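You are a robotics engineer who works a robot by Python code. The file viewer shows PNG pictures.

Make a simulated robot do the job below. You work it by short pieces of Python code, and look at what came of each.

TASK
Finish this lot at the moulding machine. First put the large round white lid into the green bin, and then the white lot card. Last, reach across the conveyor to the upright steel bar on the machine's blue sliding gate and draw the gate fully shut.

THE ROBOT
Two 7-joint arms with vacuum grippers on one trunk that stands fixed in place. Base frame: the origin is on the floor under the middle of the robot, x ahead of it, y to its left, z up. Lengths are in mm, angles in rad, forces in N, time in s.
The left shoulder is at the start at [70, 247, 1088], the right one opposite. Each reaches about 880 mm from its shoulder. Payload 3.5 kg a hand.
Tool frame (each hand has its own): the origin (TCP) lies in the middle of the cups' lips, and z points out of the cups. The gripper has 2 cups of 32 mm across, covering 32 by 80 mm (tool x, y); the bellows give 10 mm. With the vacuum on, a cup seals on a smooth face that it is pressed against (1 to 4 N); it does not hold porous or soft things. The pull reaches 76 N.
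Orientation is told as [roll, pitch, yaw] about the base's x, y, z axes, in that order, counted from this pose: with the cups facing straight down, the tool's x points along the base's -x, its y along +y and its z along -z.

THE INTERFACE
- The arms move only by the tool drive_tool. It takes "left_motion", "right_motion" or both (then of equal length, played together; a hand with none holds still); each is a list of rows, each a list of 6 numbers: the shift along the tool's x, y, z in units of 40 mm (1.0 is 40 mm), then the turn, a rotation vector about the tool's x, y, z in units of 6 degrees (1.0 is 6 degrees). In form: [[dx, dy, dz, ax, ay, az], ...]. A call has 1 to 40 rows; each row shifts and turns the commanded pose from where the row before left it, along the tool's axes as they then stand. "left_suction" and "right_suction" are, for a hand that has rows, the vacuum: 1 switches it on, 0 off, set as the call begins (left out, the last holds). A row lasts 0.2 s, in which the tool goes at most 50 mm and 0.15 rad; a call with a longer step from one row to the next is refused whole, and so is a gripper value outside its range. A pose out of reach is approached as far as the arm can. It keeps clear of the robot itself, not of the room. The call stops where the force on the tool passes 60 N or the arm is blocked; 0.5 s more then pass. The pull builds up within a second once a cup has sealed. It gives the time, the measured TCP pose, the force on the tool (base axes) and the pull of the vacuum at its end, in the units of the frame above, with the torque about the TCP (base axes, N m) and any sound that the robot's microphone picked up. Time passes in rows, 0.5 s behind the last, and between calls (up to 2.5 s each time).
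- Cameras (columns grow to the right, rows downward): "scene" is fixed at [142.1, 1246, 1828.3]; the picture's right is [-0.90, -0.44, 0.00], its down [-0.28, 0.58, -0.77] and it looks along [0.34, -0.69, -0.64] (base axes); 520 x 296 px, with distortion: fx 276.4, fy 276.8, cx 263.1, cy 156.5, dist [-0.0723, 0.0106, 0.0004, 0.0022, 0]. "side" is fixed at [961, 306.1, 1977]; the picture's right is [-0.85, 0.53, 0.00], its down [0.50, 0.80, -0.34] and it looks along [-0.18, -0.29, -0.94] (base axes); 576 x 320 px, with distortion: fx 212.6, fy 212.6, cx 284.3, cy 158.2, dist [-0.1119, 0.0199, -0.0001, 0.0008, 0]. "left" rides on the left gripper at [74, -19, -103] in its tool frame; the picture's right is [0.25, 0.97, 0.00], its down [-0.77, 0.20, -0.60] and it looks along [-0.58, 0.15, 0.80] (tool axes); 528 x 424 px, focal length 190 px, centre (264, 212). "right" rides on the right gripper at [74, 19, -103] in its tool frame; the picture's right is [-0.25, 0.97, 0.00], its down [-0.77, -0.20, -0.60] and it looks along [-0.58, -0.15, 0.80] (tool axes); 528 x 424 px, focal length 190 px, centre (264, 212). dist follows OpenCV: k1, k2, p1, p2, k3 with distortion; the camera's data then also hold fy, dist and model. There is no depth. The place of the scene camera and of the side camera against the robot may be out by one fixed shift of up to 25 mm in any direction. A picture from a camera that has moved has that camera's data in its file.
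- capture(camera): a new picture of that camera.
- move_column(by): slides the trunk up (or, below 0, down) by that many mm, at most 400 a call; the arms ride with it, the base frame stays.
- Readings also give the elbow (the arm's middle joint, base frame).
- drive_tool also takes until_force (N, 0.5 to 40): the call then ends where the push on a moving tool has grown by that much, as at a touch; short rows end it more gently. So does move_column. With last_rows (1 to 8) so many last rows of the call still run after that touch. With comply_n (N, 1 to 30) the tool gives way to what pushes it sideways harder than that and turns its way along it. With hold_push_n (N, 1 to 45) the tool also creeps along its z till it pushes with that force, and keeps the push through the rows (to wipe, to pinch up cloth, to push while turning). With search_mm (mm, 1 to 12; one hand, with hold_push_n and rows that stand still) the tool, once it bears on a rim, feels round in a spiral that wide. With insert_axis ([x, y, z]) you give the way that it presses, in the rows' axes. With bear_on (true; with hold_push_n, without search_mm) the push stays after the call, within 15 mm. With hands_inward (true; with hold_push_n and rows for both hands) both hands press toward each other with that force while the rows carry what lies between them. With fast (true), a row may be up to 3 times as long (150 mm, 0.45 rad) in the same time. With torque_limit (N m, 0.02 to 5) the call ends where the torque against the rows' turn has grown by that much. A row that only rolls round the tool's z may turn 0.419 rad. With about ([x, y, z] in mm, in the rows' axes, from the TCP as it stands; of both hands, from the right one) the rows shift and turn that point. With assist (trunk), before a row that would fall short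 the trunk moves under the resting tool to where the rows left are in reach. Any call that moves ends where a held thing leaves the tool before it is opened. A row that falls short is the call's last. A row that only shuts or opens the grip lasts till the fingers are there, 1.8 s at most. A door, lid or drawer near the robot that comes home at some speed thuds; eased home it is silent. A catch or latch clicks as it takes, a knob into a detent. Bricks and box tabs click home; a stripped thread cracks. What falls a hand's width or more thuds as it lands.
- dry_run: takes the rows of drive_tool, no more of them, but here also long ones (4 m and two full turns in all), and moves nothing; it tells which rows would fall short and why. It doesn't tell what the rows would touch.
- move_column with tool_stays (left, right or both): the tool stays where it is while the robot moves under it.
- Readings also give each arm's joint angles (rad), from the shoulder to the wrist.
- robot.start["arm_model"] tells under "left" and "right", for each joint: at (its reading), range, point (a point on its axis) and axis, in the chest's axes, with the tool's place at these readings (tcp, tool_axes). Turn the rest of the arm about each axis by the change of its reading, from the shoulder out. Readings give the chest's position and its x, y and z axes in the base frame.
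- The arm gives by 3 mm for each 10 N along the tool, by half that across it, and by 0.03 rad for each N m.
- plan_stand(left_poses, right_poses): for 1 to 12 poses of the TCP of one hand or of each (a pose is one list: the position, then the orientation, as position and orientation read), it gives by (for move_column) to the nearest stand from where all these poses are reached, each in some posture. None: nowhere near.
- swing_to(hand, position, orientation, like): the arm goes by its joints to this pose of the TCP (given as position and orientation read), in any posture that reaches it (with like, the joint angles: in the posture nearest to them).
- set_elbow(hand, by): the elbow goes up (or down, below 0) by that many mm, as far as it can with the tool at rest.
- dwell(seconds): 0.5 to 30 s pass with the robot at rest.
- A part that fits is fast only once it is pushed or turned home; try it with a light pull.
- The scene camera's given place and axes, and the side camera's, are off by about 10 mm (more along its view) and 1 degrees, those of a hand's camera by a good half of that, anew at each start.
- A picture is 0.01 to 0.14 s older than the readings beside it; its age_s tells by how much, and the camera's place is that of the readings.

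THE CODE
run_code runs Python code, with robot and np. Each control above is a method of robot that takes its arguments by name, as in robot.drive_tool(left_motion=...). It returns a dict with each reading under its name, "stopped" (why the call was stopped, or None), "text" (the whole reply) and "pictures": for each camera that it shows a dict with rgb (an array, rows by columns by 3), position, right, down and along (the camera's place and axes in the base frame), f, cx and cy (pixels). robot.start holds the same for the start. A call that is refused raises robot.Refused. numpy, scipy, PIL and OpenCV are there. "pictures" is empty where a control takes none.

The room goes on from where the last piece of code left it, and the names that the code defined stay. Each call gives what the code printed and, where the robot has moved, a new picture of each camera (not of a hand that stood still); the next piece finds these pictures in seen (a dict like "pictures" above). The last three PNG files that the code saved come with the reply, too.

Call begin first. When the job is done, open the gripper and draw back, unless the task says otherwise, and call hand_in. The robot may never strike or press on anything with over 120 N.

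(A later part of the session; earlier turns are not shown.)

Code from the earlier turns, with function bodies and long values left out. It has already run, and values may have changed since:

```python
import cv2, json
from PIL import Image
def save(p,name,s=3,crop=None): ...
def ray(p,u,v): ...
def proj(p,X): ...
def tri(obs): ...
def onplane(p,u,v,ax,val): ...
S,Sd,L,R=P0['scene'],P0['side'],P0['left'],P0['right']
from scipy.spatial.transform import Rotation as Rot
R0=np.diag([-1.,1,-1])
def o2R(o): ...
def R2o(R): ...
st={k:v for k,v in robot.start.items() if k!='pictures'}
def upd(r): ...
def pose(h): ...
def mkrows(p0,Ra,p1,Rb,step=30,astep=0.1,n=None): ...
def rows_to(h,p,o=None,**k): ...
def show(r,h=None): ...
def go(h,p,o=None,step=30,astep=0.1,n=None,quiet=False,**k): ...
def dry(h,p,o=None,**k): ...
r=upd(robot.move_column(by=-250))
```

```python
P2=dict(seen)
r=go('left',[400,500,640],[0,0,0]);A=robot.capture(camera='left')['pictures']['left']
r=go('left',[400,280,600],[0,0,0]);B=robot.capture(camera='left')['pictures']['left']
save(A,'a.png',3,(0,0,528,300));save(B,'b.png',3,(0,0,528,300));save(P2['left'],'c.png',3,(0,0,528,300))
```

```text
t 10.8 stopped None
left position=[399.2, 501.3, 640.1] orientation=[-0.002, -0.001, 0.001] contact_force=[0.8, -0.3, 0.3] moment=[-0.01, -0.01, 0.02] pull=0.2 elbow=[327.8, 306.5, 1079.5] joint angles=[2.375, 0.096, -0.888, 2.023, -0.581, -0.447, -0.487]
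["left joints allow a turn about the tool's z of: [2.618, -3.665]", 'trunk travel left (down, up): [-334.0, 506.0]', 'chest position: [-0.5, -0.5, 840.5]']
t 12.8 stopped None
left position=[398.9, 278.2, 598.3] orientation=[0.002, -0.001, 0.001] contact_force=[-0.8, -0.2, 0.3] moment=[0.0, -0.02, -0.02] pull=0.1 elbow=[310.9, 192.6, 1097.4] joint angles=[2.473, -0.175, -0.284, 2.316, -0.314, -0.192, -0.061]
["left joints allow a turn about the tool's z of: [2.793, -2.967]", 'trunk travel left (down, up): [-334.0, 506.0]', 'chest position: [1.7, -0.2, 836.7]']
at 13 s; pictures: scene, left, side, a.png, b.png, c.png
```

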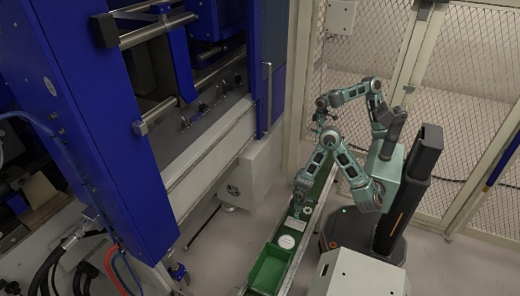

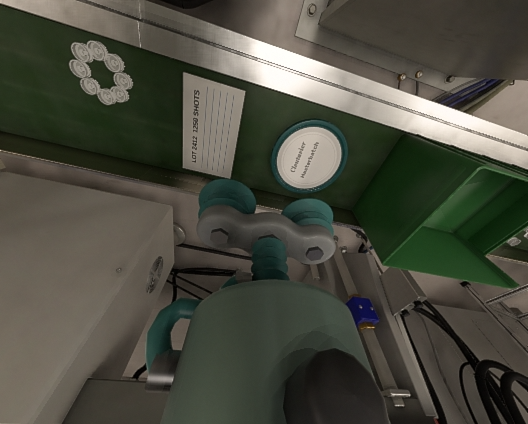

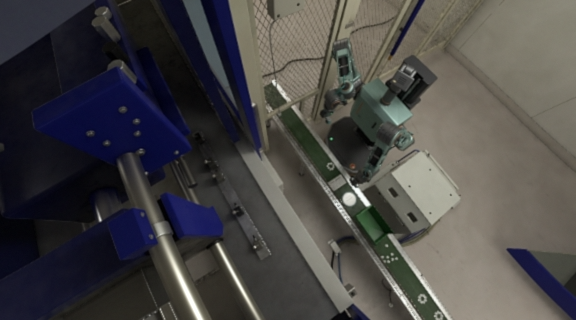

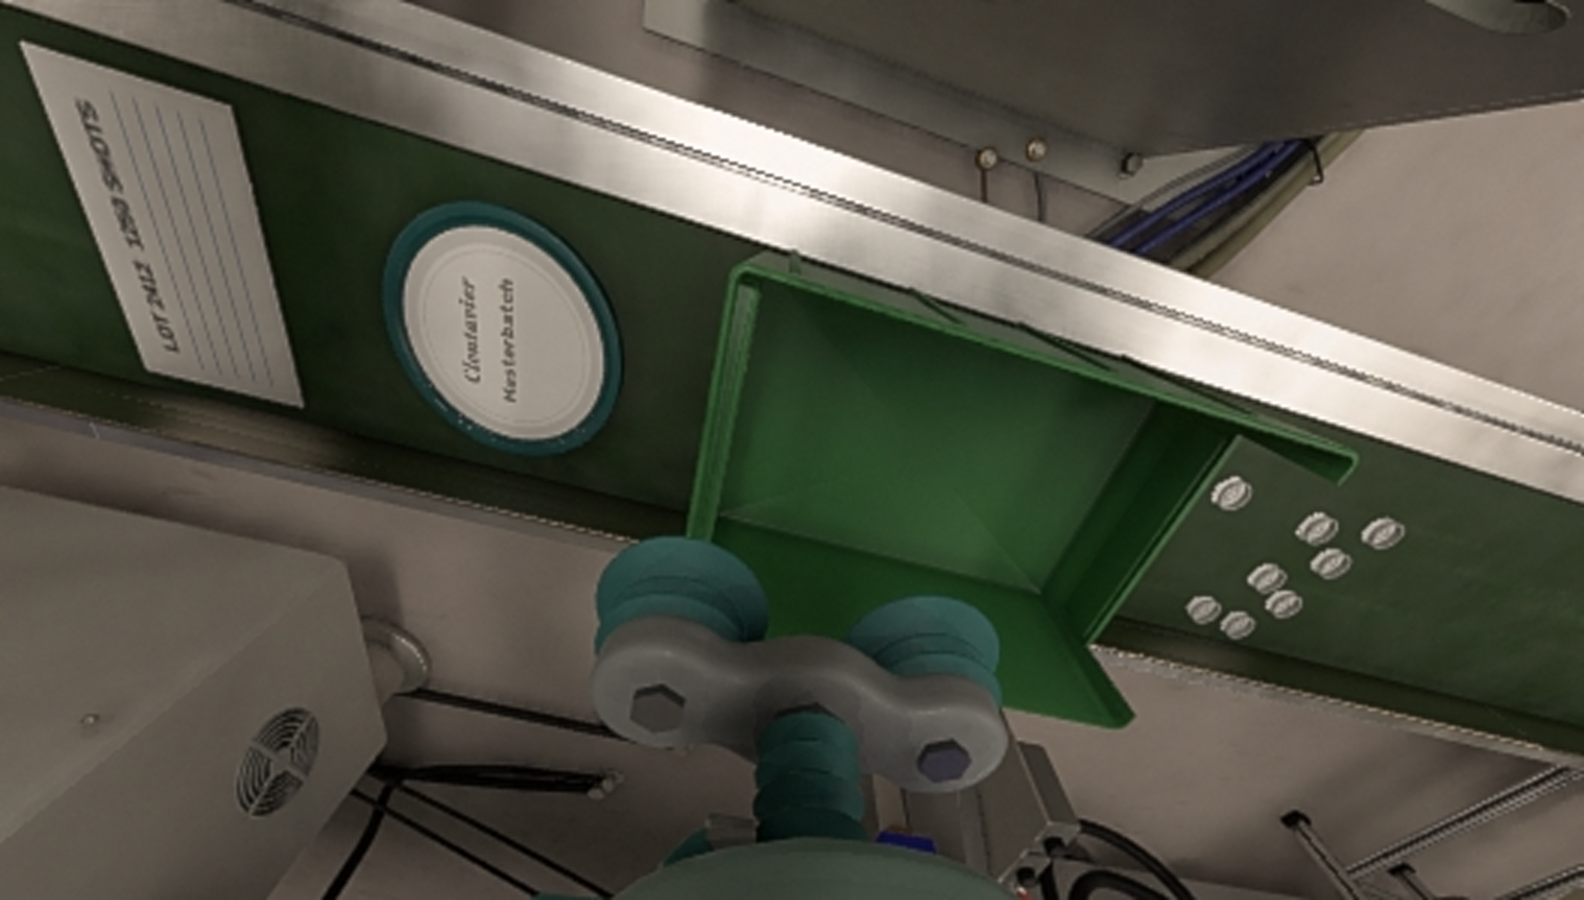

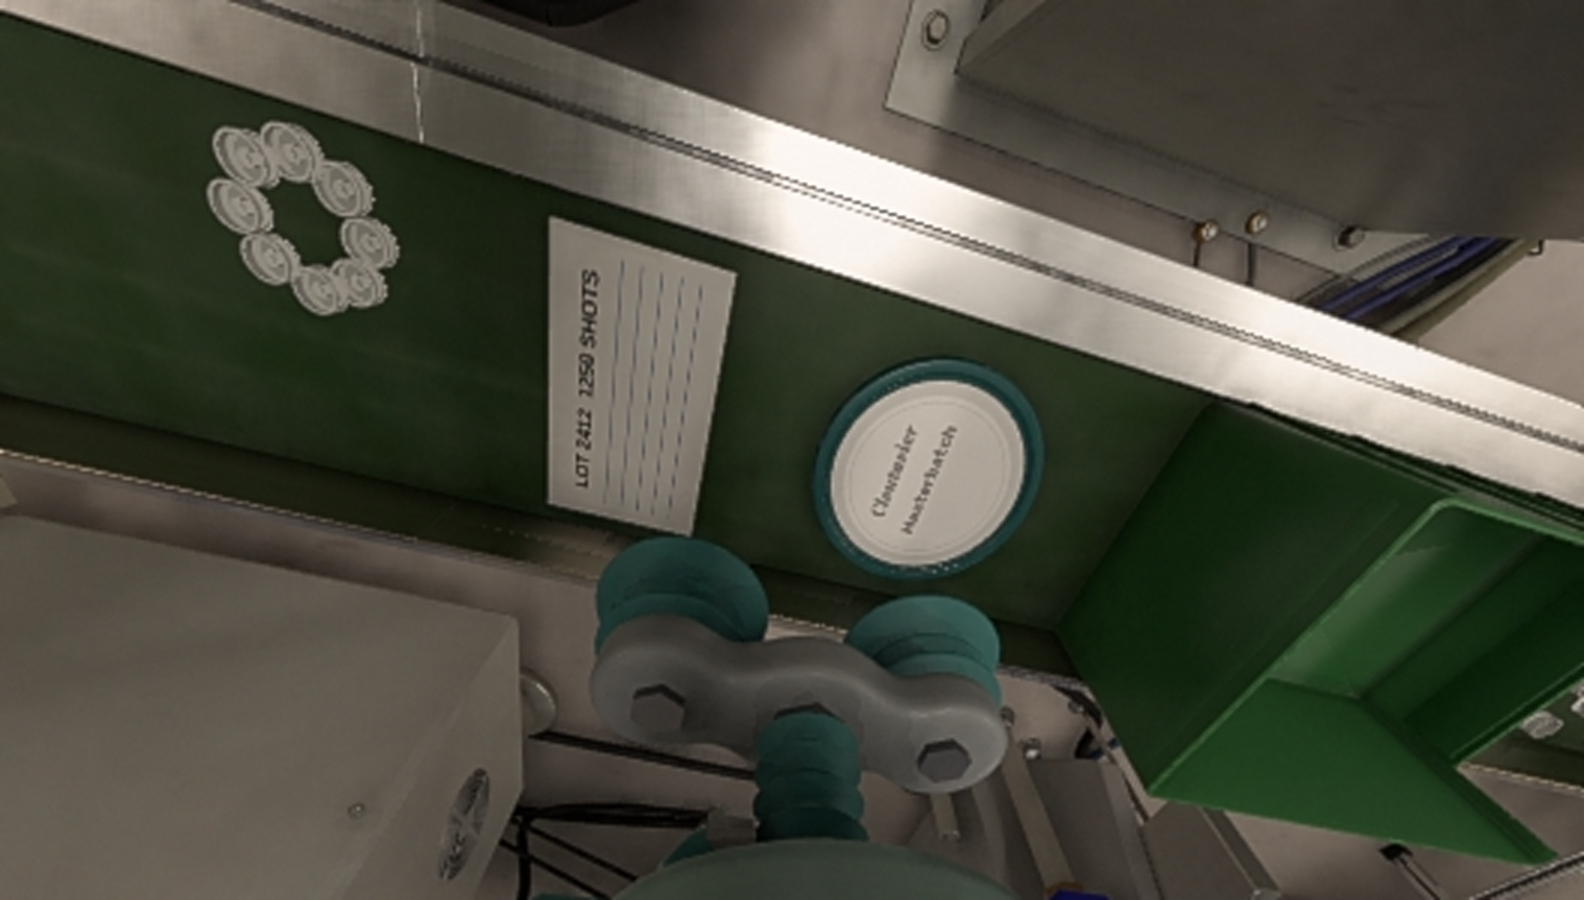

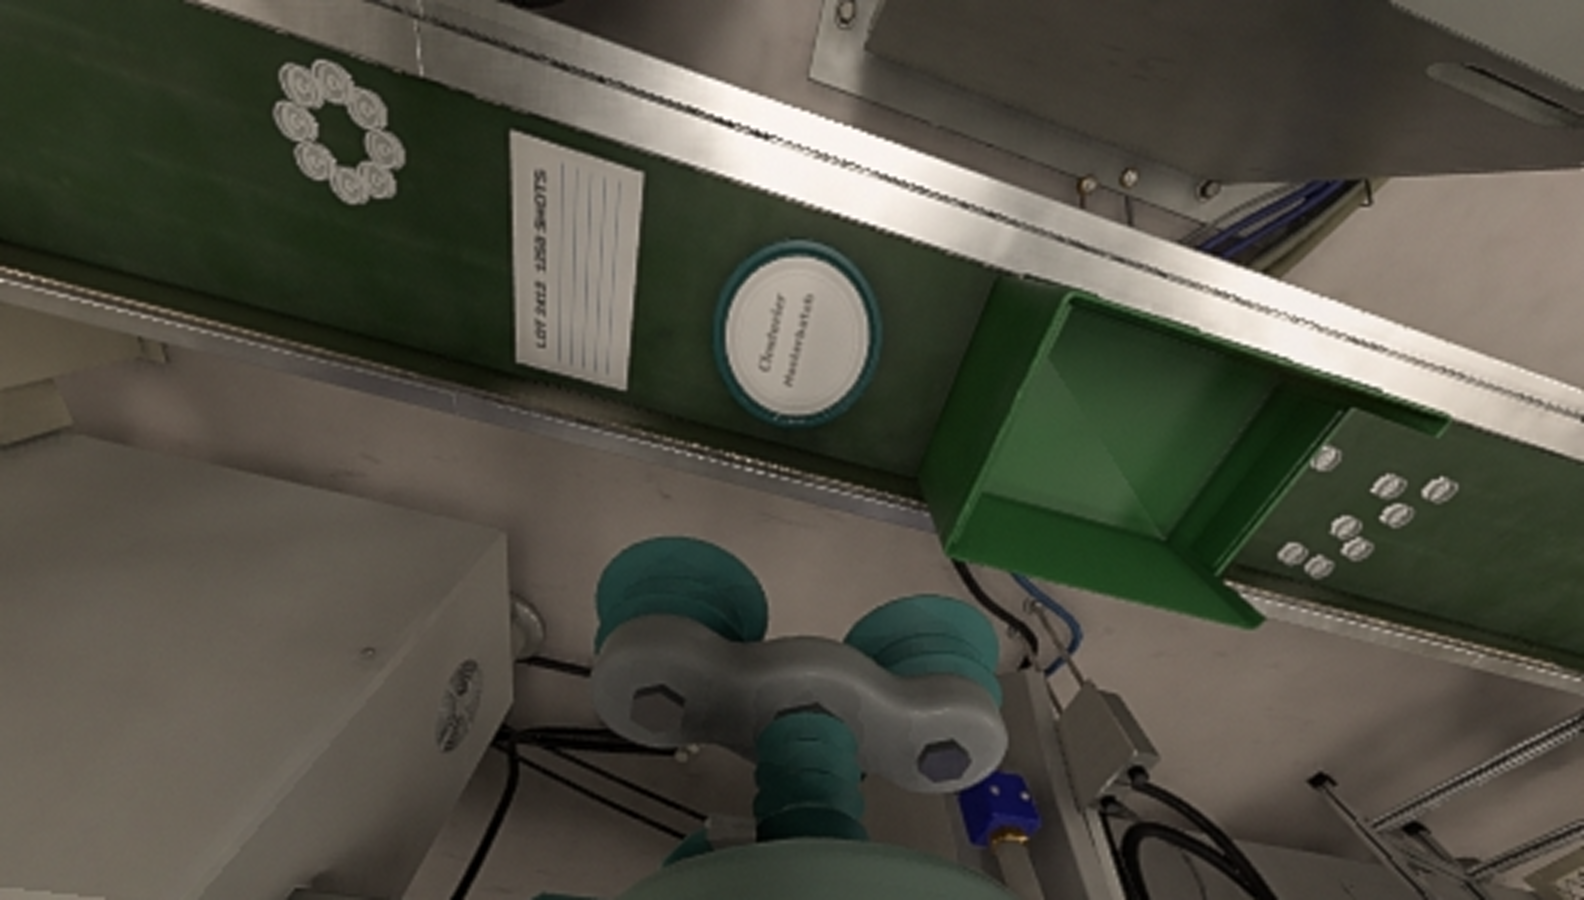

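```python
C=P2['left']
def t3(*a,s=3):
    return tri([(p,(u+.5)/s-.5,(v+.5)/s-.5) for p,u,v in a])
print('card',t3((A,20,41),(B,550,216),(C,510,130)))
print('card',t3((A,231,106),(B,736,273),(C,644,172)))
print('card',t3((A,304,407),(B,692,535),(C,627,390)))
print('card',t3((A,146,369),(B,548,502),(C,516,362)))
print('rim',t3((A,735,268),(B,1440,500),(C,1068,293)))
print('rim',t3((B,1150,792),(C,947,555)))
print('rim',t3((A,1357,457),(C,1450,418)))
print('rim',t3((A,1128,727),(B,1550,863),(C,1257,628)))
print('floor',t3((A,1042,594),(B,1360,697),(C,1167,541)))
print('floor',t3((A,1155,402),(C,1282,376)))
print('lip',t3((A,1240,436),(C,1352,408)),t3((A,1090,645),(B,1455,767),(C,1220,577)))
print('base',t3((B,1058,630),(C,920,480)),t3((B,1210,404),(C,998,277)))
def blob(p,u,v,th=100):
    g=p['rgb'].min(axis=2)
    n,lab=cv2.connectedComponents((g>th).astype(np.uint8))
    m=(lab==lab[int(v),int(u)]).astype(np.uint8)
    c=max(cv2.findContours(m,cv2.RETR_EXTERNAL,cv2.CHAIN_APPROX_NONE)[0],key=len)[:,0]
    return c
for z in [400,410,415,420,425]:
  out=[]
  for p,u,v in [(A,560/3,350/3),(B,990/3,460/3),(C,840/3,340/3)]:
    c=blob(p,u,v,80)
    X=np.array([onplane(p,a,b,2,z) for a,b in c])[:,:2]
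    s=np.linalg.lstsq(np.c_[2*X,np.ones(len(X))],(X**2).sum(1),rcond=None)[0]
    out.append((s[:2].round(1),round(np.sqrt(s[2]+s[:2]@s[:2]),1)))
  print(z,out)
```

```text
card (array([352.8, 163.9, 411.6]), [0.2, 0.4, 0.3])
card (array([352.6, 241. , 412.3]), [0.3, 0.1, 0.3])
card (array([479.8, 241.3, 413. ]), [0.2, 0.1, 0.1])
card (array([480.6, 163.2, 411.7]), [0.1, 0.3, 0.3])
rim (array([344.1, 467.8, 535.9]), [0.3, 0.4, 0.7])
rim (array([490. , 469.5, 535.8]), [0.5, 0.5])
rim (array([344.7, 712.7, 523. ]), [0.3, 0.3])
rim (array([487. , 698.9, 537.9]), [1.1, 1.3, 2.4])
floor (array([484.9, 696.4, 417.4]), [0.3, 0.5, 0.8])
floor (array([353.7, 682.1, 431.7]), [2.9, 2.9])
lip (array([355.7, 709.5, 467.3]), [0.2, 0.2]) (array([481.1, 702.3, 478.7]), [1.4, 0.6, 0.8])
base (array([490.2, 475.2, 409.4]), [0.5, 0.5]) (array([347.5, 469. , 418.1]), [0.3, 0.3])
400 [(array([421.8, 345.9]), np.float64(51.2)), (array([422.8, 359.7]), np.float64(51.8)), (array([419.4, 353.3]), np.float64(50.3))]
410 [(array([418.9, 349.9]), np.float64(49.7)), (array([419.5, 356.3]), np.float64(50.1)), (array([417.8, 352.8]), np.float64(49.2))]
415 [(array([417.5, 351.9]), np.float64(48.9)), (array([417.9, 354.6]), np.float64(49.2)), (array([417. , 352.6]), np.float64(48.7))]
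420 [(array([416.1, 353.9]), np.float64(48.2)), (array([416.2, 352.9]), np.float64(48.4)), (array([416.2, 352.4]), np.float64(48.1))]
425 [(array([414.7, 355.9]), np.float64(47.4)), (array([414.6, 351.2]), np.float64(47.5)), (array([415.3, 352.1]), np.float64(47.6))]
at 13 s; pictures: none, as the robot has not moved
```

```python
r=go('left',[416.5,353,470],[0,0,0]);D=robot.capture(camera='left')['pictures']['left']
def overlay(p,pts_list,name,s=3,crop=None):
    im=cv2.resize(np.ascontiguousarray(p['rgb']),None,fx=s,fy=s,interpolation=cv2.INTER_CUBIC)
    for pts in pts_list:
        for X in pts:
            if (np.array(X)-p['position'])@p['along']<=1: continue
            u,v=proj(p,X)
            if abs(u)<5000 and abs(v)<5000: cv2.circle(im,(int((u+.5)*s),int((v+.5)*s)),2,(255,0,0),-1)
    if crop: im=im[crop[1]*s:crop[3]*s,crop[0]*s:crop[2]*s]
    Image.fromarray(im).save(name)
def cups(h,dz=0):
    p,Rm=pose(h);th=np.linspace(0,2*np.pi,40)
    return [p+Rm@np.array([16*np.cos(t),sy+16*np.sin(t),dz]) for sy in(-24,24) for t in th]
overlay(D,[cups('left'),cups('left',st['left_position'][2]-419)],'a.png',4,(130,80,430,330))
save(robot.capture(camera='scene')['pictures']['scene'],'b.png',7,(230,160,370,296))
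```

```text
t 14.3 stopped None
left position=[415.2, 352.8, 469.3] orientation=[-0.005, 0.004, -0.008] contact_force=[0.3, 0.1, 0.4] moment=[-0.02, -0.01, -0.02] pull=0.0 elbow=[399.3, 272.7, 981.3] joint angles=[2.065, 0.038, -0.367, 2.079, -0.307, -0.016, -0.218]
["left joints allow a turn about the tool's z of: [2.967, -3.316]", 'trunk travel left (down, up): [-334.0, 506.0]', 'chest position: [1.6, -0.3, 836.7]']
at 14 s; pictures: scene, left, side, a.png, b.png
```

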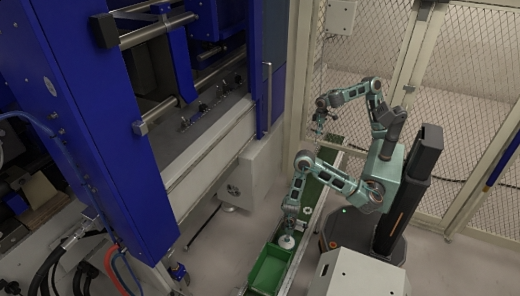

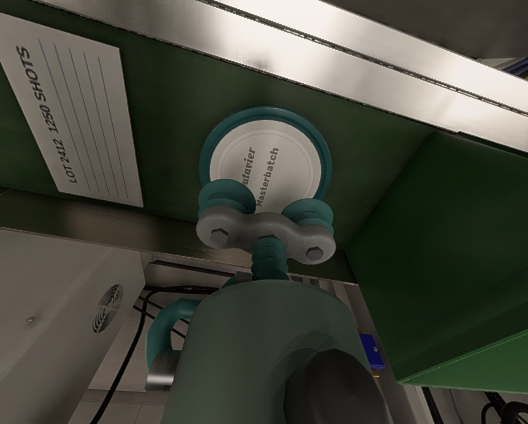

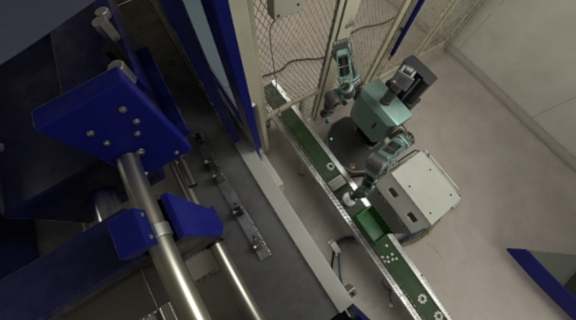

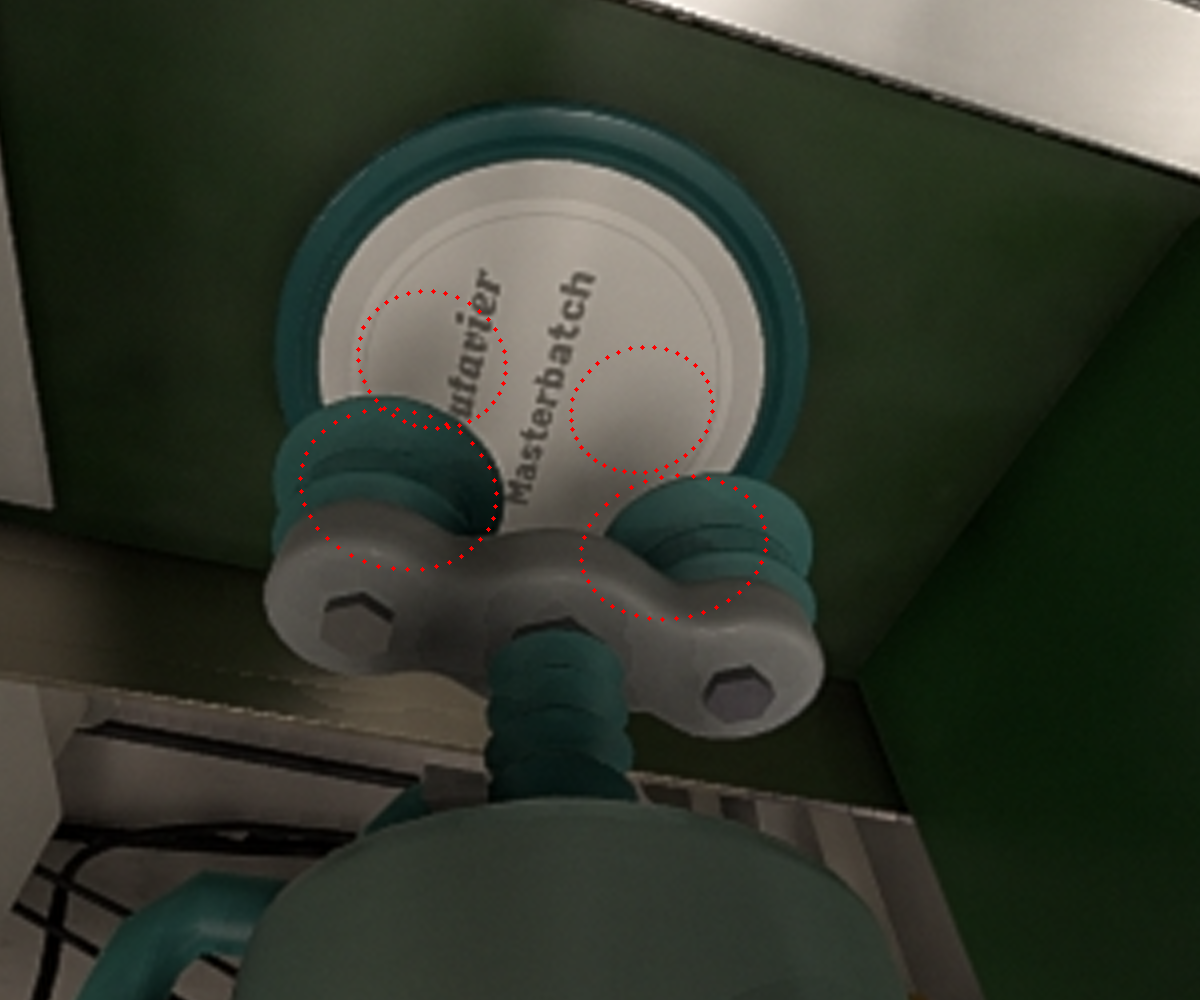

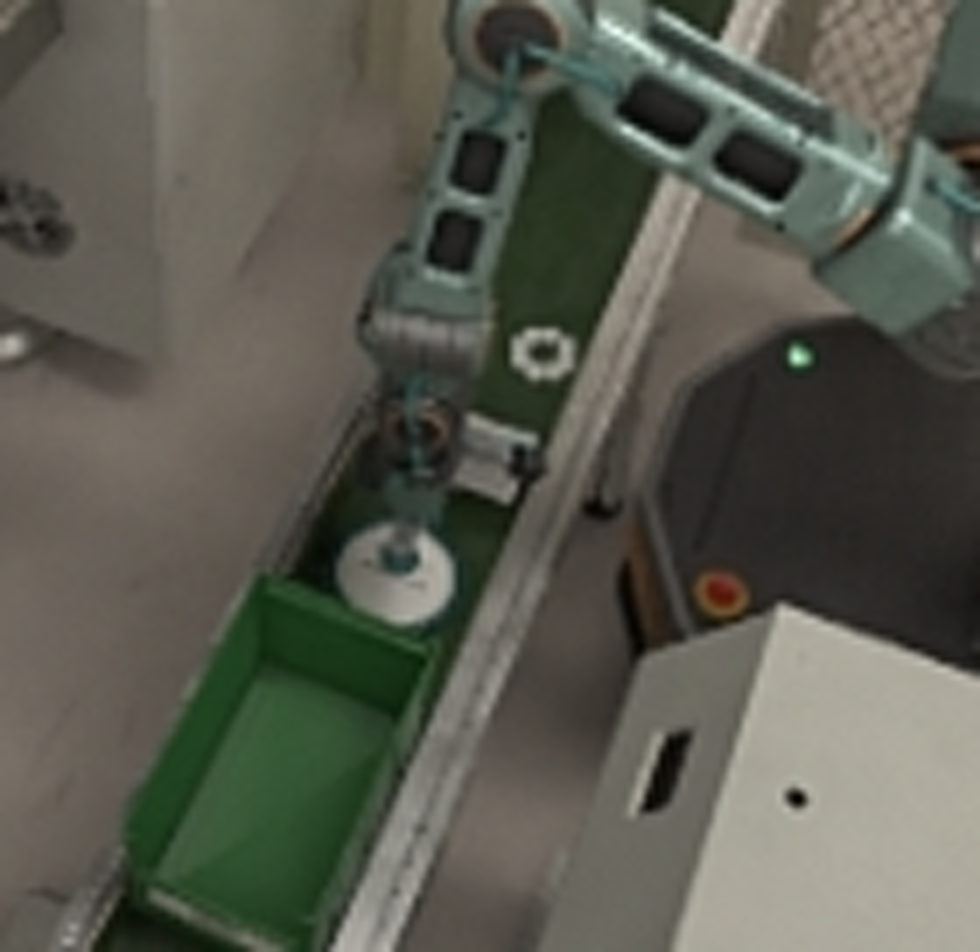

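```python
from scipy.optimize import least_squares
cl=[(273,485),(285,445),(320,408),(375,395),(430,404),(475,435),(500,475),(503,510)]
cr=[(608,535),(640,497),(680,477),(720,473),(770,487),(803,515),(812,545)]
pp,Rm=pose('left')
def res(x,full=False):
    out=[]
    for pts,sy in((cl,-24),(cr,24)):
        for u,v in pts:
            o,d=ray(D,130+u/4-.5,80+v/4-.5)
            o=Rm.T@(o-pp)+x[:3];d=Rm.T@d
            X=o-d*o[2]/d[2]
            out.append(np.hypot(X[0],X[1]-sy)-16)
    return out
s=least_squares(res,[0,0,0.]);print(s.x,np.round(s.fun,2), Rm.T@(D['position']-pp))
# free fit of each circle on the nominal camera
for pts in (cl,cr):
    X=[]
    for u,v in pts:
        o,d=ray(D,130+u/4-.5,80+v/4-.5);o=Rm.T@(o-pp);d=Rm.T@d;X.append((o-d*o[2]/d[2])[:2])
    X=np.array(X);q=np.linalg.lstsq(np.c_[2*X,np.ones(len(X))],(X**2).sum(1),rcond=None)[0]
    print(q[:2],np.sqrt(q[2]+q[:2]@q[:2]))
print('card',t3((A,231,106),(B,736,273),(C,644,172),(D,119.5*3,48*3)))
```

```text
[-9.60467144  0.69492384 13.80900579] [ 0.45 -0.21  0.01 -0.02  0.22  0.08  0.17  0.2  -0.19  0.08  0.28  0.01
 -0.43 -0.16  0.06] [  74.75982176  -20.11214749 -103.30251968]
[ -0.69652535 -25.32977387] 18.7315413310405
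[-0.37660063 29.91156732] 18.355204965246692
card (array([352.7, 241.1, 412.5]), [0.3, 0.2, 0.3, 0.3])
at 14 s; pictures: none, as the robot has not moved
```

```python
go('left',[421,353.5,435],[0,0,0])
r=go('left',[421,353.5,395],[0,0,0],step=2,until_force=2.5)
```

```text
t 15.1 stopped None
left position=[420.5, 353.4, 436.5] orientation=[0.0, 0.0, -0.002] contact_force=[-0.1, -0.5, -0.4] moment=[0.02, 0.01, -0.01] pull=0.0 elbow=[412.6, 275.0, 948.6] joint angles=[1.969, 0.052, -0.34, 2.004, -0.291, 0.016, -0.19]
["left joints allow a turn about the tool's z of: [2.967, -3.491]", 'trunk travel left (down, up): [-334.0, 506.0]', 'chest position: [1.7, -0.2, 836.7]']
t 19.2 stopped stopped in row 18 (left hand): the force on the tool changed by as much as was asked; the commanded pose now lies on the row's line, as far along as the tool got
left position=[421.8, 355.6, 405.5] orientation=[0.006, 0.002, 0.004] contact_force=[-0.2, 0.3, 2.0] moment=[0.0, 0.01, -0.01] pull=0.0 elbow=[416.0, 277.3, 921.2] joint angles=[1.887, 0.065, -0.319, 1.943, -0.279, 0.042, -0.169]
["left joints allow a turn about the tool's z of: [3.142, -3.491]", 'trunk travel left (down, up): [-334.0, 506.0]', 'chest position: [1.6, -0.2, 836.7]', "stopped in row 18 (left hand): the force on the tool changed by as much as was asked; the commanded pose now lies on the row's line, as far along as the tool got"]
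at 19 s; pictures: scene, left, side
```

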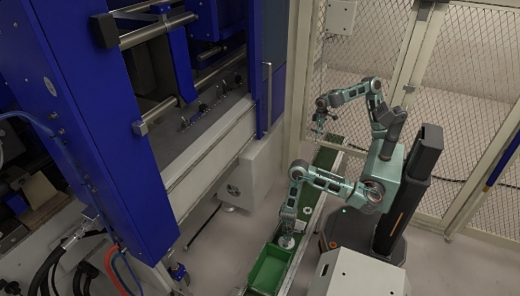

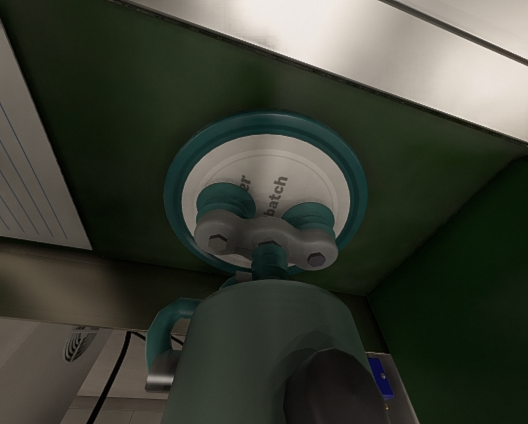

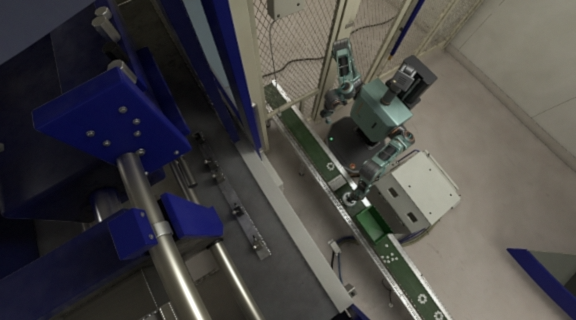

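```python
E=seen['left'];save(E,'a.png',5,(150,100,390,300))
```

```text
at 19 s; pictures: a.png
```

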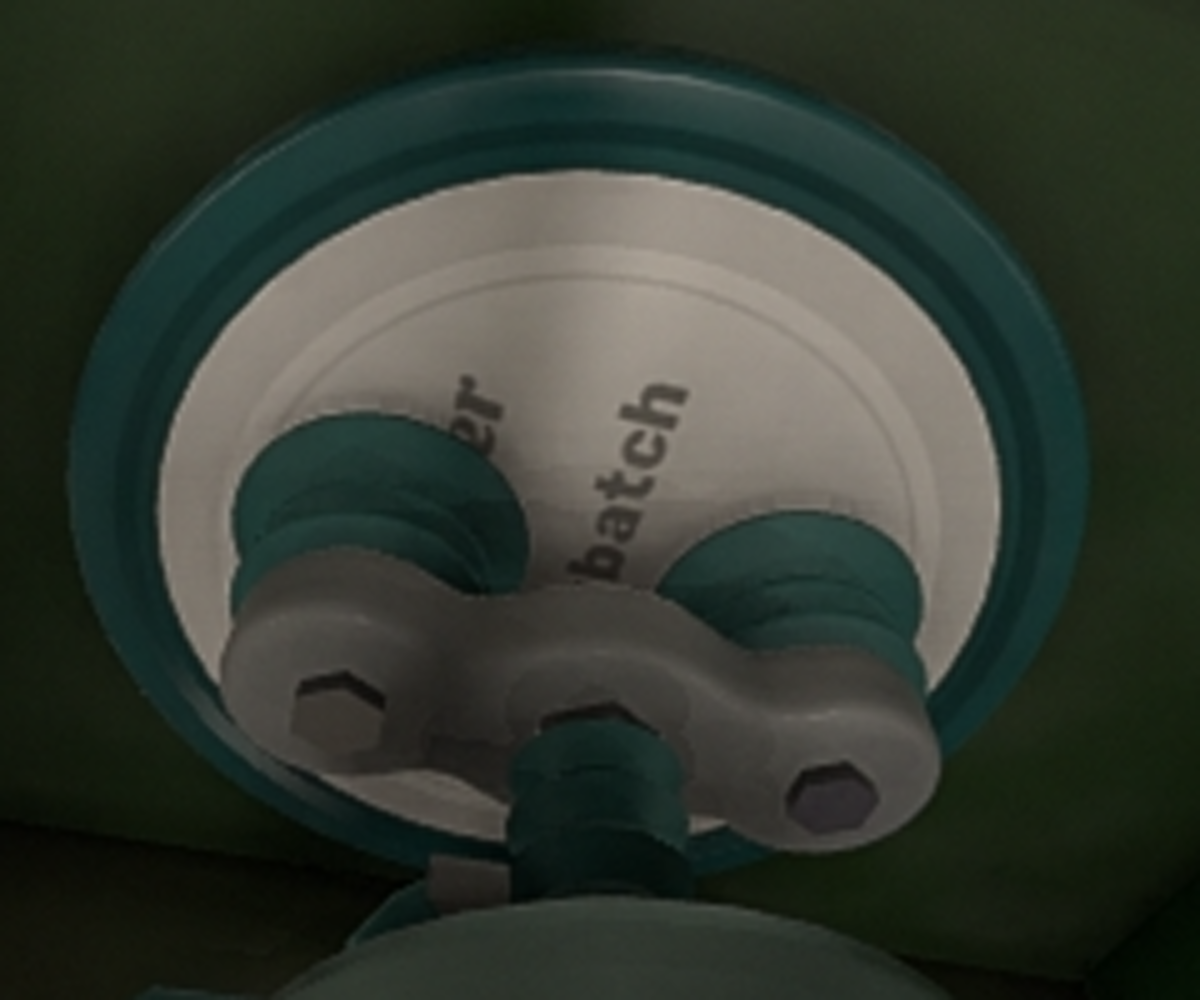

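```python
def circ(p,pts,z,s,o):
    X=np.array([onplane(p,o[0]+u/s-.5,o[1]+v/s-.5,2,z) for u,v in pts])[:,:2]
    q=np.linalg.lstsq(np.c_[2*X,np.ones(len(X))],(X**2).sum(1),rcond=None)[0]
    return q[:2].round(1),round(np.sqrt(q[2]+q[:2]@q[:2]),1)
print('white',circ(E,[(158,510),(215,340),(400,207),(590,168),(800,215),(940,335),(1001,520),(935,688),(450,830),(200,660)],419,5,(150,100)))
print('outer',circ(E,[(68,480),(150,255),(590,52),(1000,235),(1089,470),(1000,705),(150,700),(400,860)],419,5,(150,100)))
print('cupL',circ(E,[(232,520),(265,447),(360,410),(450,430),(510,480),(528,545)],419,5,(150,100)))
print('cupR',circ(E,[(658,590),(720,530),(800,509),(875,527),(915,570),(922,610)],419,5,(150,100)))
r=upd(robot.drive_tool(left_motion=[[0,0,0.025,0,0,0]]+[[0]*6]*4,left_suction=1));show(r,'left')
```

```text
white (array([416.1, 353.3]), np.float64(49.0))
outer (array([416.6, 353.4]), np.float64(58.6))
cupL (array([414. , 329.3]), np.float64(16.8))
cupR (array([413.8, 378.7]), np.float64(16.6))
t 20.7 stopped None
left position=[421.7, 354.5, 404.9] orientation=[0.006, 0.002, 0.004] contact_force=[-1.1, 0.5, 2.8] moment=[-0.01, -0.02, 0.02] pull=75.8 elbow=[417.2, 281.6, 917.5] joint angles=[1.883, 0.065, -0.319, 1.939, -0.279, 0.042, -0.169]
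["left joints allow a turn about the tool's z of: [3.142, -3.491]", 'trunk travel left (down, up): [-334.0, 506.0]', 'chest position: [1.5, -0.5, 836.7]']
at 21 s; pictures: scene, left, side
```

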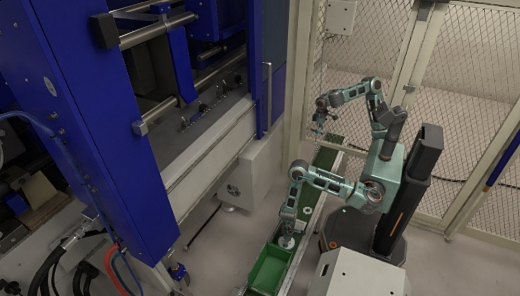

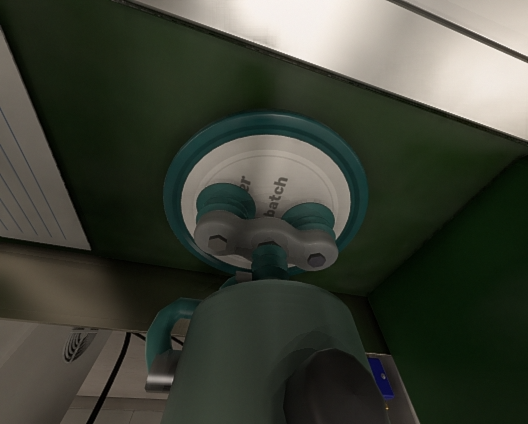

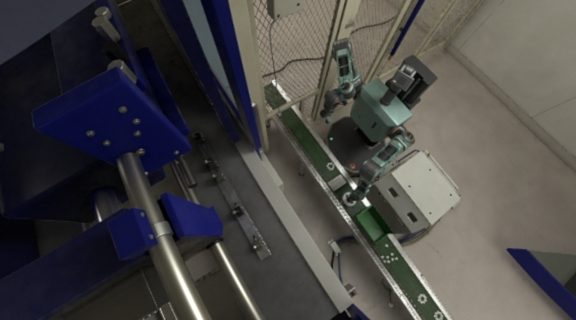

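```python
OFF={'left':np.array([-7.9,1.5,10.]),'right':np.zeros(3)}
def cap(h):
    p=dict(robot.capture(camera=h)['pictures'][h])
    if h in OFF: p['position']=np.array(p['position'])+pose(h)[1]@OFF[h]
    return p
go('left',[421.7,354.5,440],[0,0,0],step=7)
go('left',[421.7,354.5,590],[0,0,0],step=25)
dry('left',[425,575,590],[0,0,-np.pi/2])
```

```text
t 22.3 stopped None
left position=[420.4, 354.6, 439.0] orientation=[-0.002, -0.003, 0.006] contact_force=[0.6, -0.4, 0.0] moment=[0.01, 0.01, 0.0] pull=75.7 elbow=[407.6, 280.5, 952.0] joint angles=[1.977, 0.059, -0.339, 2.009, -0.29, 0.016, -0.19]
["left joints allow a turn about the tool's z of: [2.967, -3.491]", 'trunk travel left (down, up): [-334.0, 506.0]', 'chest position: [1.6, -0.5, 836.7]']
t 24.2 stopped None
left position=[422.4, 353.7, 590.3] orientation=[0.004, 0.003, 0.0] contact_force=[0.2, -0.2, 0.2] moment=[0.01, 0.0, 0.0] pull=75.5 elbow=[331.9, 251.9, 1081.4] joint angles=[2.402, -0.023, -0.426, 2.183, -0.305, -0.26, -0.232]
["left joints allow a turn about the tool's z of: [2.793, -3.316]", 'trunk travel left (down, up): [-334.0, 506.0]', 'chest position: [1.6, -0.3, 836.7]']
every row is in reach
at 24 s; pictures: scene, left, side
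```

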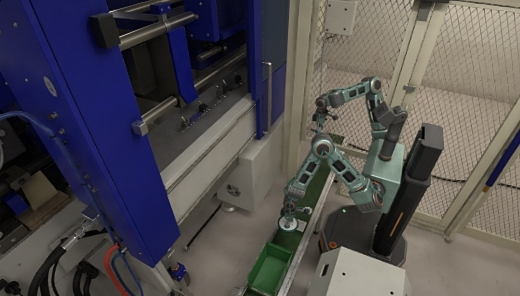

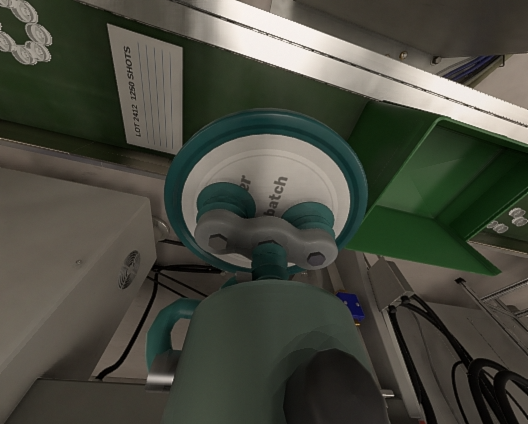

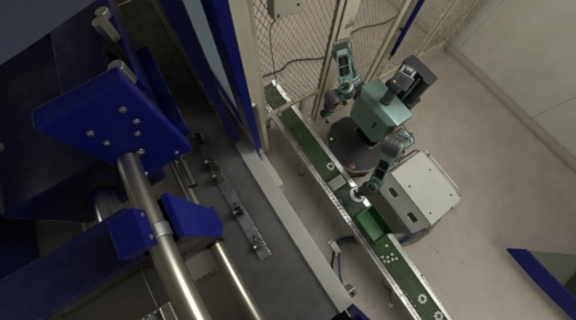

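```python
go('left',[425,575,590],[0,0,-np.pi/2],astep=0.09)
F=cap('left')
def box(x0,x1,y0,y1,z,n=30):
    t=np.linspace(0,1,n)
    return [[x0+(x1-x0)*a,y,z] for a in t for y in(y0,y1)]+[[x,y0+(y1-y0)*a,z] for a in t for x in(x0,x1)]
overlay(F,[box(352,498,469.5,710,526)],'a.png',3)
print(robot.dry_run(left_motion=rows_to('left',[425,575,405]))['text'])
```

```text
t 28.2 stopped None
left position=[428.2, 574.2, 588.9] orientation=[0.011, -0.004, -1.575] contact_force=[-0.5, 0.4, 0.9] moment=[0.0, -0.03, 0.0] pull=75.3 elbow=[352.5, 370.7, 1019.6] joint angles=[2.196, 0.286, -0.892, 1.733, -0.641, -0.461, -2.035]
["left joints allow a turn about the tool's z of: [1.222, -5.76]", 'trunk travel left (down, up): [-334.0, 506.0]', 'chest position: [1.5, -0.5, 836.8]']
every row is in reach
at 28 s; pictures: scene, left, side, a.png
```

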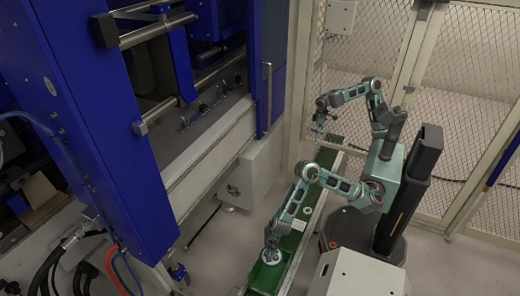

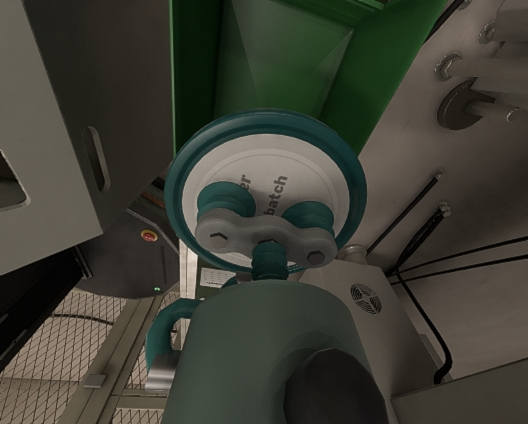

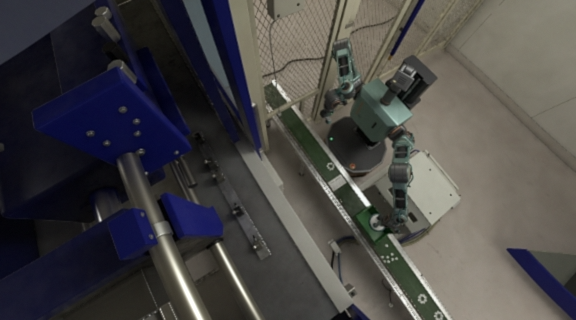

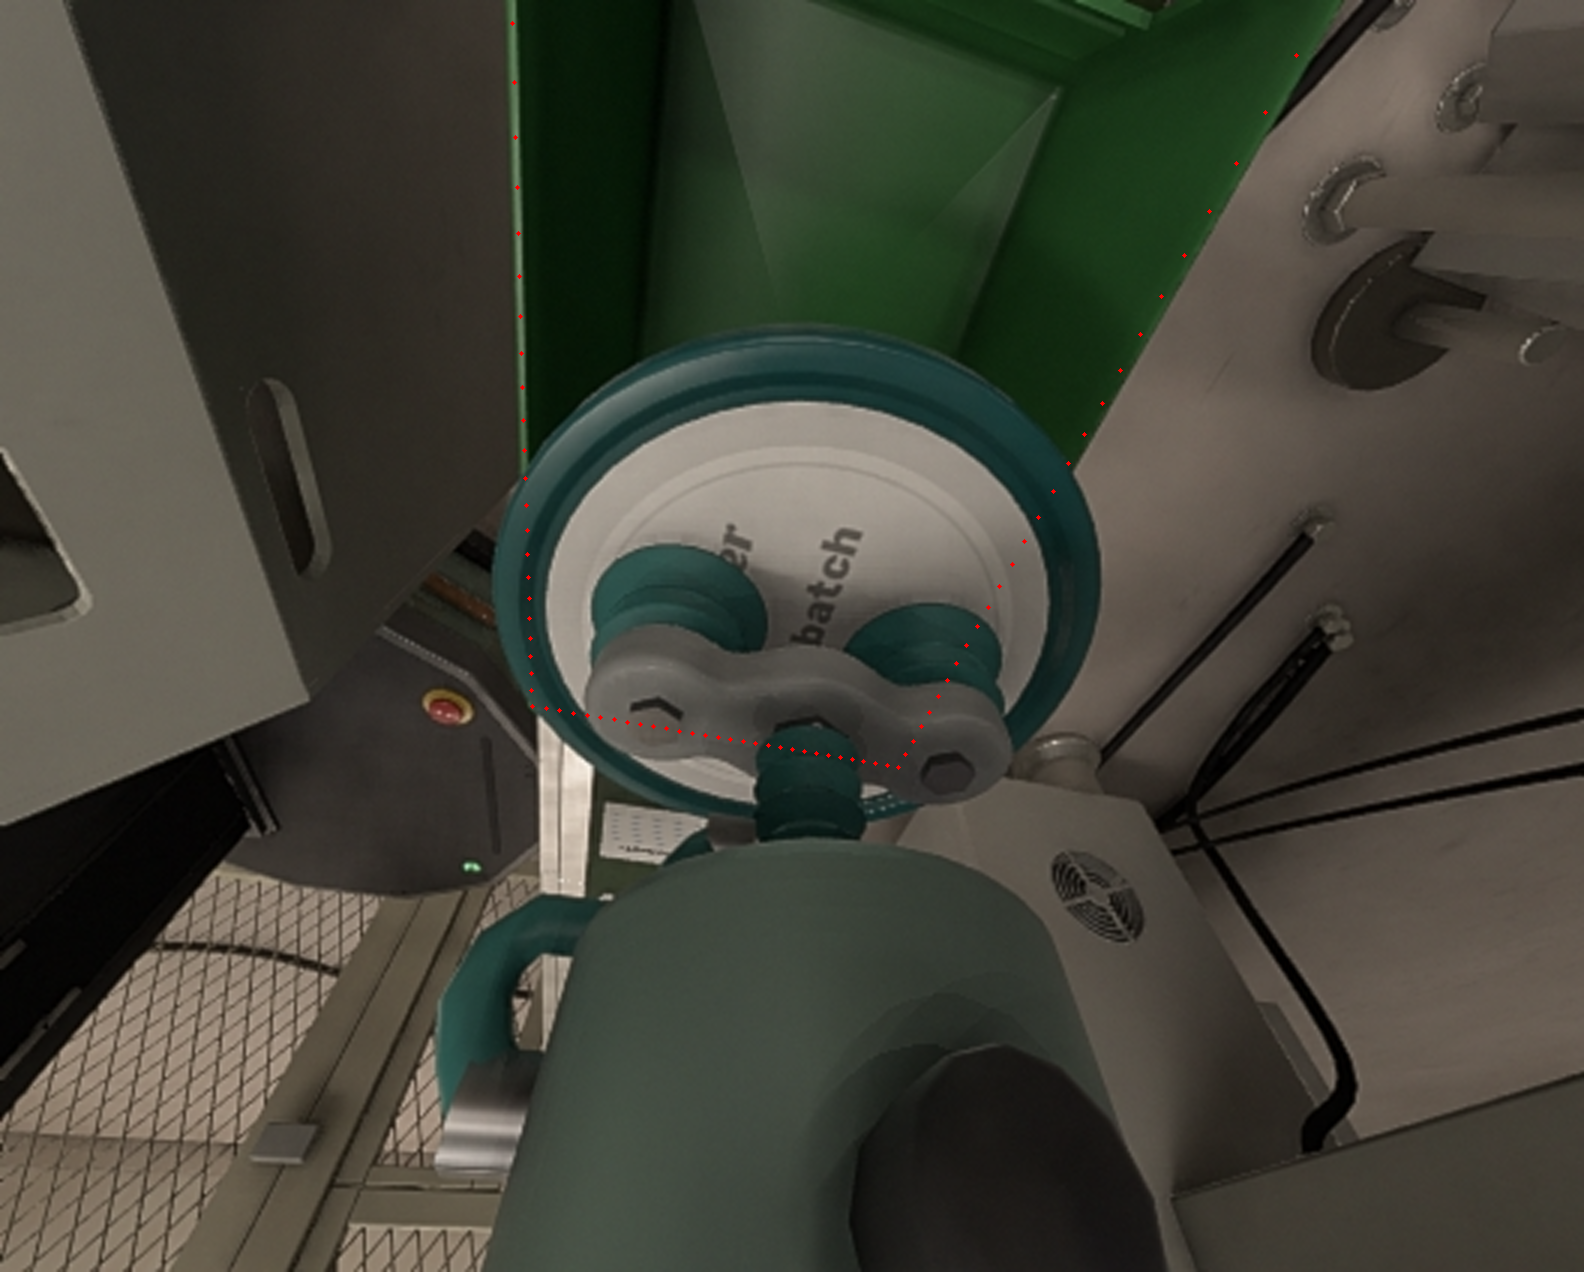

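```python
Y90=[0,0,-np.pi/2]
go('left',[425.5,578,548],Y90,step=15)
r=go('left',[425.5,578,470],Y90,step=5,until_force=3)
```

```text
t 29.2 stopped None
left position=[425.2, 580.0, 546.7] orientation=[-0.006, -0.001, -1.577] contact_force=[-1.0, 0.2, -1.0] moment=[-0.01, 0.03, 0.03] pull=75.8 elbow=[366.6, 384.9, 985.1] joint angles=[2.101, 0.326, -0.845, 1.693, -0.621, -0.407, -2.032]
["left joints allow a turn about the tool's z of: [1.222, -5.76]", 'trunk travel left (down, up): [-334.0, 506.0]', 'chest position: [1.7, -0.3, 836.8]']
t 32.8 stopped None
left position=[424.7, 578.1, 471.6] orientation=[-0.004, 0.001, -1.567] contact_force=[0.3, 0.6, 0.2] moment=[0.01, -0.02, 0.02] pull=75.3 elbow=[381.8, 402.1, 929.4] joint angles=[1.93, 0.384, -0.74, 1.614, -0.588, -0.3, -2.002]
["left joints allow a turn about the tool's z of: [1.396, -5.76]", 'trunk travel left (down, up): [-334.0, 506.0]', 'chest position: [1.7, -0.4, 836.8]']
at 33 s; pictures: scene, left, side
```

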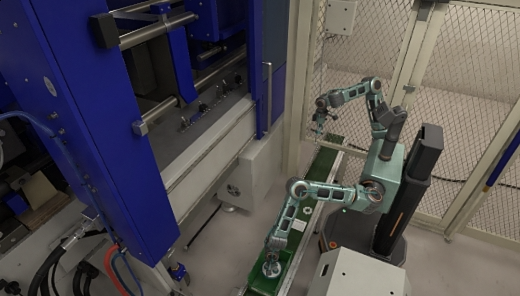

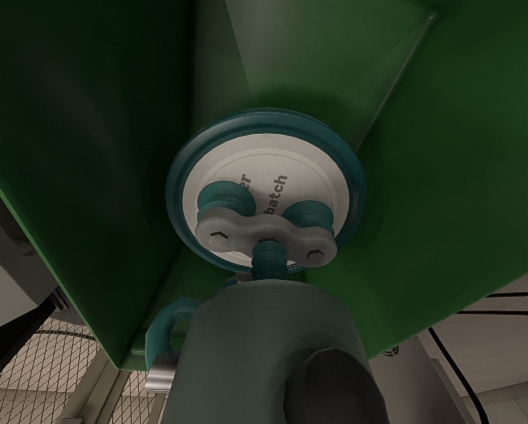

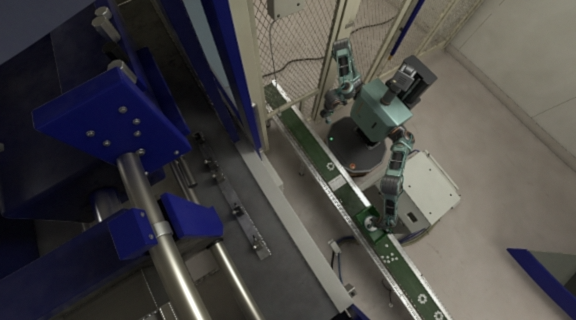

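```python
r=go('left',[425.5,578,430],Y90,step=5,until_force=3)
if not r['stopped']:
    r=go('left',[425.5,578,400],Y90,step=2,until_force=2.5)
```

```text
t 35.1 stopped None
left position=[425.2, 576.7, 429.6] orientation=[0.006, -0.006, -1.566] contact_force=[-0.8, 0.6, 0.4] moment=[0.01, 0.03, 0.02] pull=75.6 elbow=[380.7, 409.6, 895.4] joint angles=[1.829, 0.417, -0.674, 1.546, -0.576, -0.251, -1.983]
["left joints allow a turn about the tool's z of: [1.396, -5.76]", 'trunk travel left (down, up): [-334.0, 506.0]', 'chest position: [1.6, -0.5, 836.8]']
t 37.8 stopped stopped in row 11 (left hand): the force on the tool changed by as much as was asked; the commanded pose now lies on the row's line, as far along as the tool got
left position=[423.6, 579.8, 411.9] orientation=[0.002, 0.005, -1.567] contact_force=[-0.8, -0.1, 0.3] moment=[-0.01, 0.01, -0.02] pull=76.1 elbow=[386.4, 410.0, 876.8] joint angles=[1.778, 0.428, -0.648, 1.51, -0.564, -0.237, -1.97]
["left joints allow a turn about the tool's z of: [1.571, -5.76]", 'trunk travel left (down, up): [-334.0, 506.0]', 'chest position: [1.5, -0.5, 836.8]', "stopped in row 11 (left hand): the force on the tool changed by as much as was asked; the commanded pose now lies on the row's line, as far along as the tool got"]
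at 38 s; pictures: scene, left, side
```

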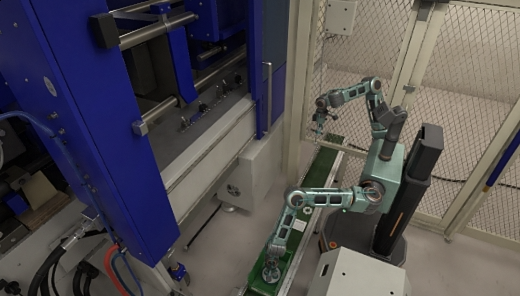

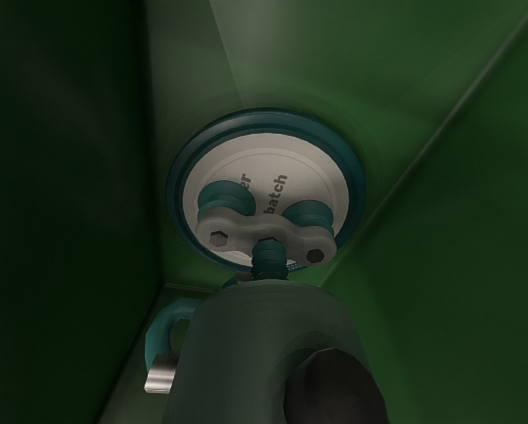

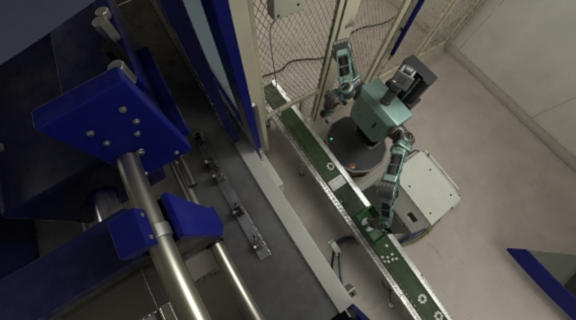

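```python
r=upd(robot.drive_tool(left_motion=[[0,0,0.025,0,0,0]]*3+[[0]*6]*3,until_force=4));show(r,'left')
```

```text
t 39.1 stopped stopped in row 4 (left hand): the force on the tool changed by as much as was asked; the commanded pose now lies on the row's line, as far along as the tool got
left position=[423.7, 579.5, 411.8] orientation=[0.002, 0.004, -1.567] contact_force=[-0.9, -0.2, 0.4] moment=[-0.05, -0.03, 0.0] pull=75.2 elbow=[386.4, 410.0, 876.8] joint angles=[1.778, 0.428, -0.648, 1.511, -0.565, -0.236, -1.97]
["left joints allow a turn about the tool's z of: [1.571, -5.76]", 'trunk travel left (down, up): [-334.0, 506.0]', 'chest position: [1.6, -0.5, 836.8]', "stopped in row 4 (left hand): the force on the tool changed by as much as was asked; the commanded pose now lies on the row's line, as far along as the tool got"]
at 39 s; pictures: scene, side
```

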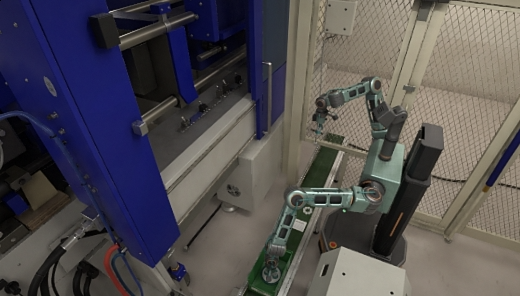

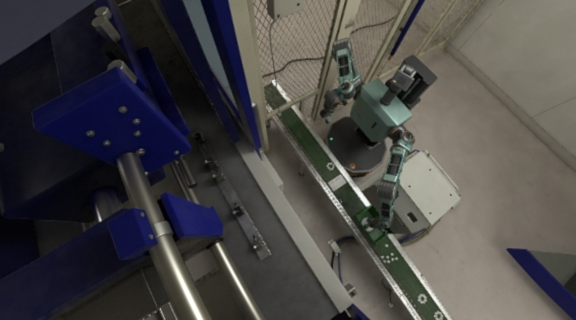

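```python
r=upd(robot.drive_tool(left_motion=[[0]*6]*5,left_suction=0));show(r,'left')
go('left',[424,579,440],Y90,step=6)
go('left',[425,579,590],Y90,step=25)
G=cap('left');save(G,'a.png',3)
```

```text
t 40.4 stopped None
left position=[423.7, 579.6, 412.0] orientation=[0.002, 0.004, -1.567] contact_force=[-0.6, -0.1, 0.4] moment=[0.02, 0.03, 0.02] pull=0.1 elbow=[386.7, 414.7, 882.3] joint angles=[1.78, 0.426, -0.649, 1.513, -0.565, -0.236, -1.97]
["left joints allow a turn about the tool's z of: [1.571, -5.76]", 'trunk travel left (down, up): [-334.0, 506.0]', 'chest position: [1.7, -0.1, 836.8]']
t 41.7 stopped None
left position=[424.9, 578.8, 438.5] orientation=[0.002, 0.004, -1.567] contact_force=[0.7, 0.0, -0.7] moment=[-0.01, -0.02, 0.01] pull=0.1 elbow=[384.9, 405.0, 903.3] joint angles=[1.847, 0.407, -0.691, 1.56, -0.578, -0.258, -1.983]
["left joints allow a turn about the tool's z of: [1.396, -5.76]", 'trunk travel left (down, up): [-334.0, 506.0]', 'chest position: [1.6, -0.2, 836.8]']
t 44.0 stopped None
left position=[425.6, 579.3, 589.4] orientation=[0.0, -0.008, -1.576] contact_force=[-0.2, 0.3, 1.0] moment=[-0.04, 0.04, 0.0] pull=0.1 elbow=[353.4, 373.5, 1019.7] joint angles=[2.189, 0.291, -0.911, 1.717, -0.661, -0.476, -2.033]
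["left joints allow a turn about the tool's z of: [1.222, -5.76]", 'trunk travel left (down, up): [-334.0, 506.0]', 'chest position: [1.8, 0.0, 836.8]']
at 44 s; pictures: scene, left, side, a.png
```

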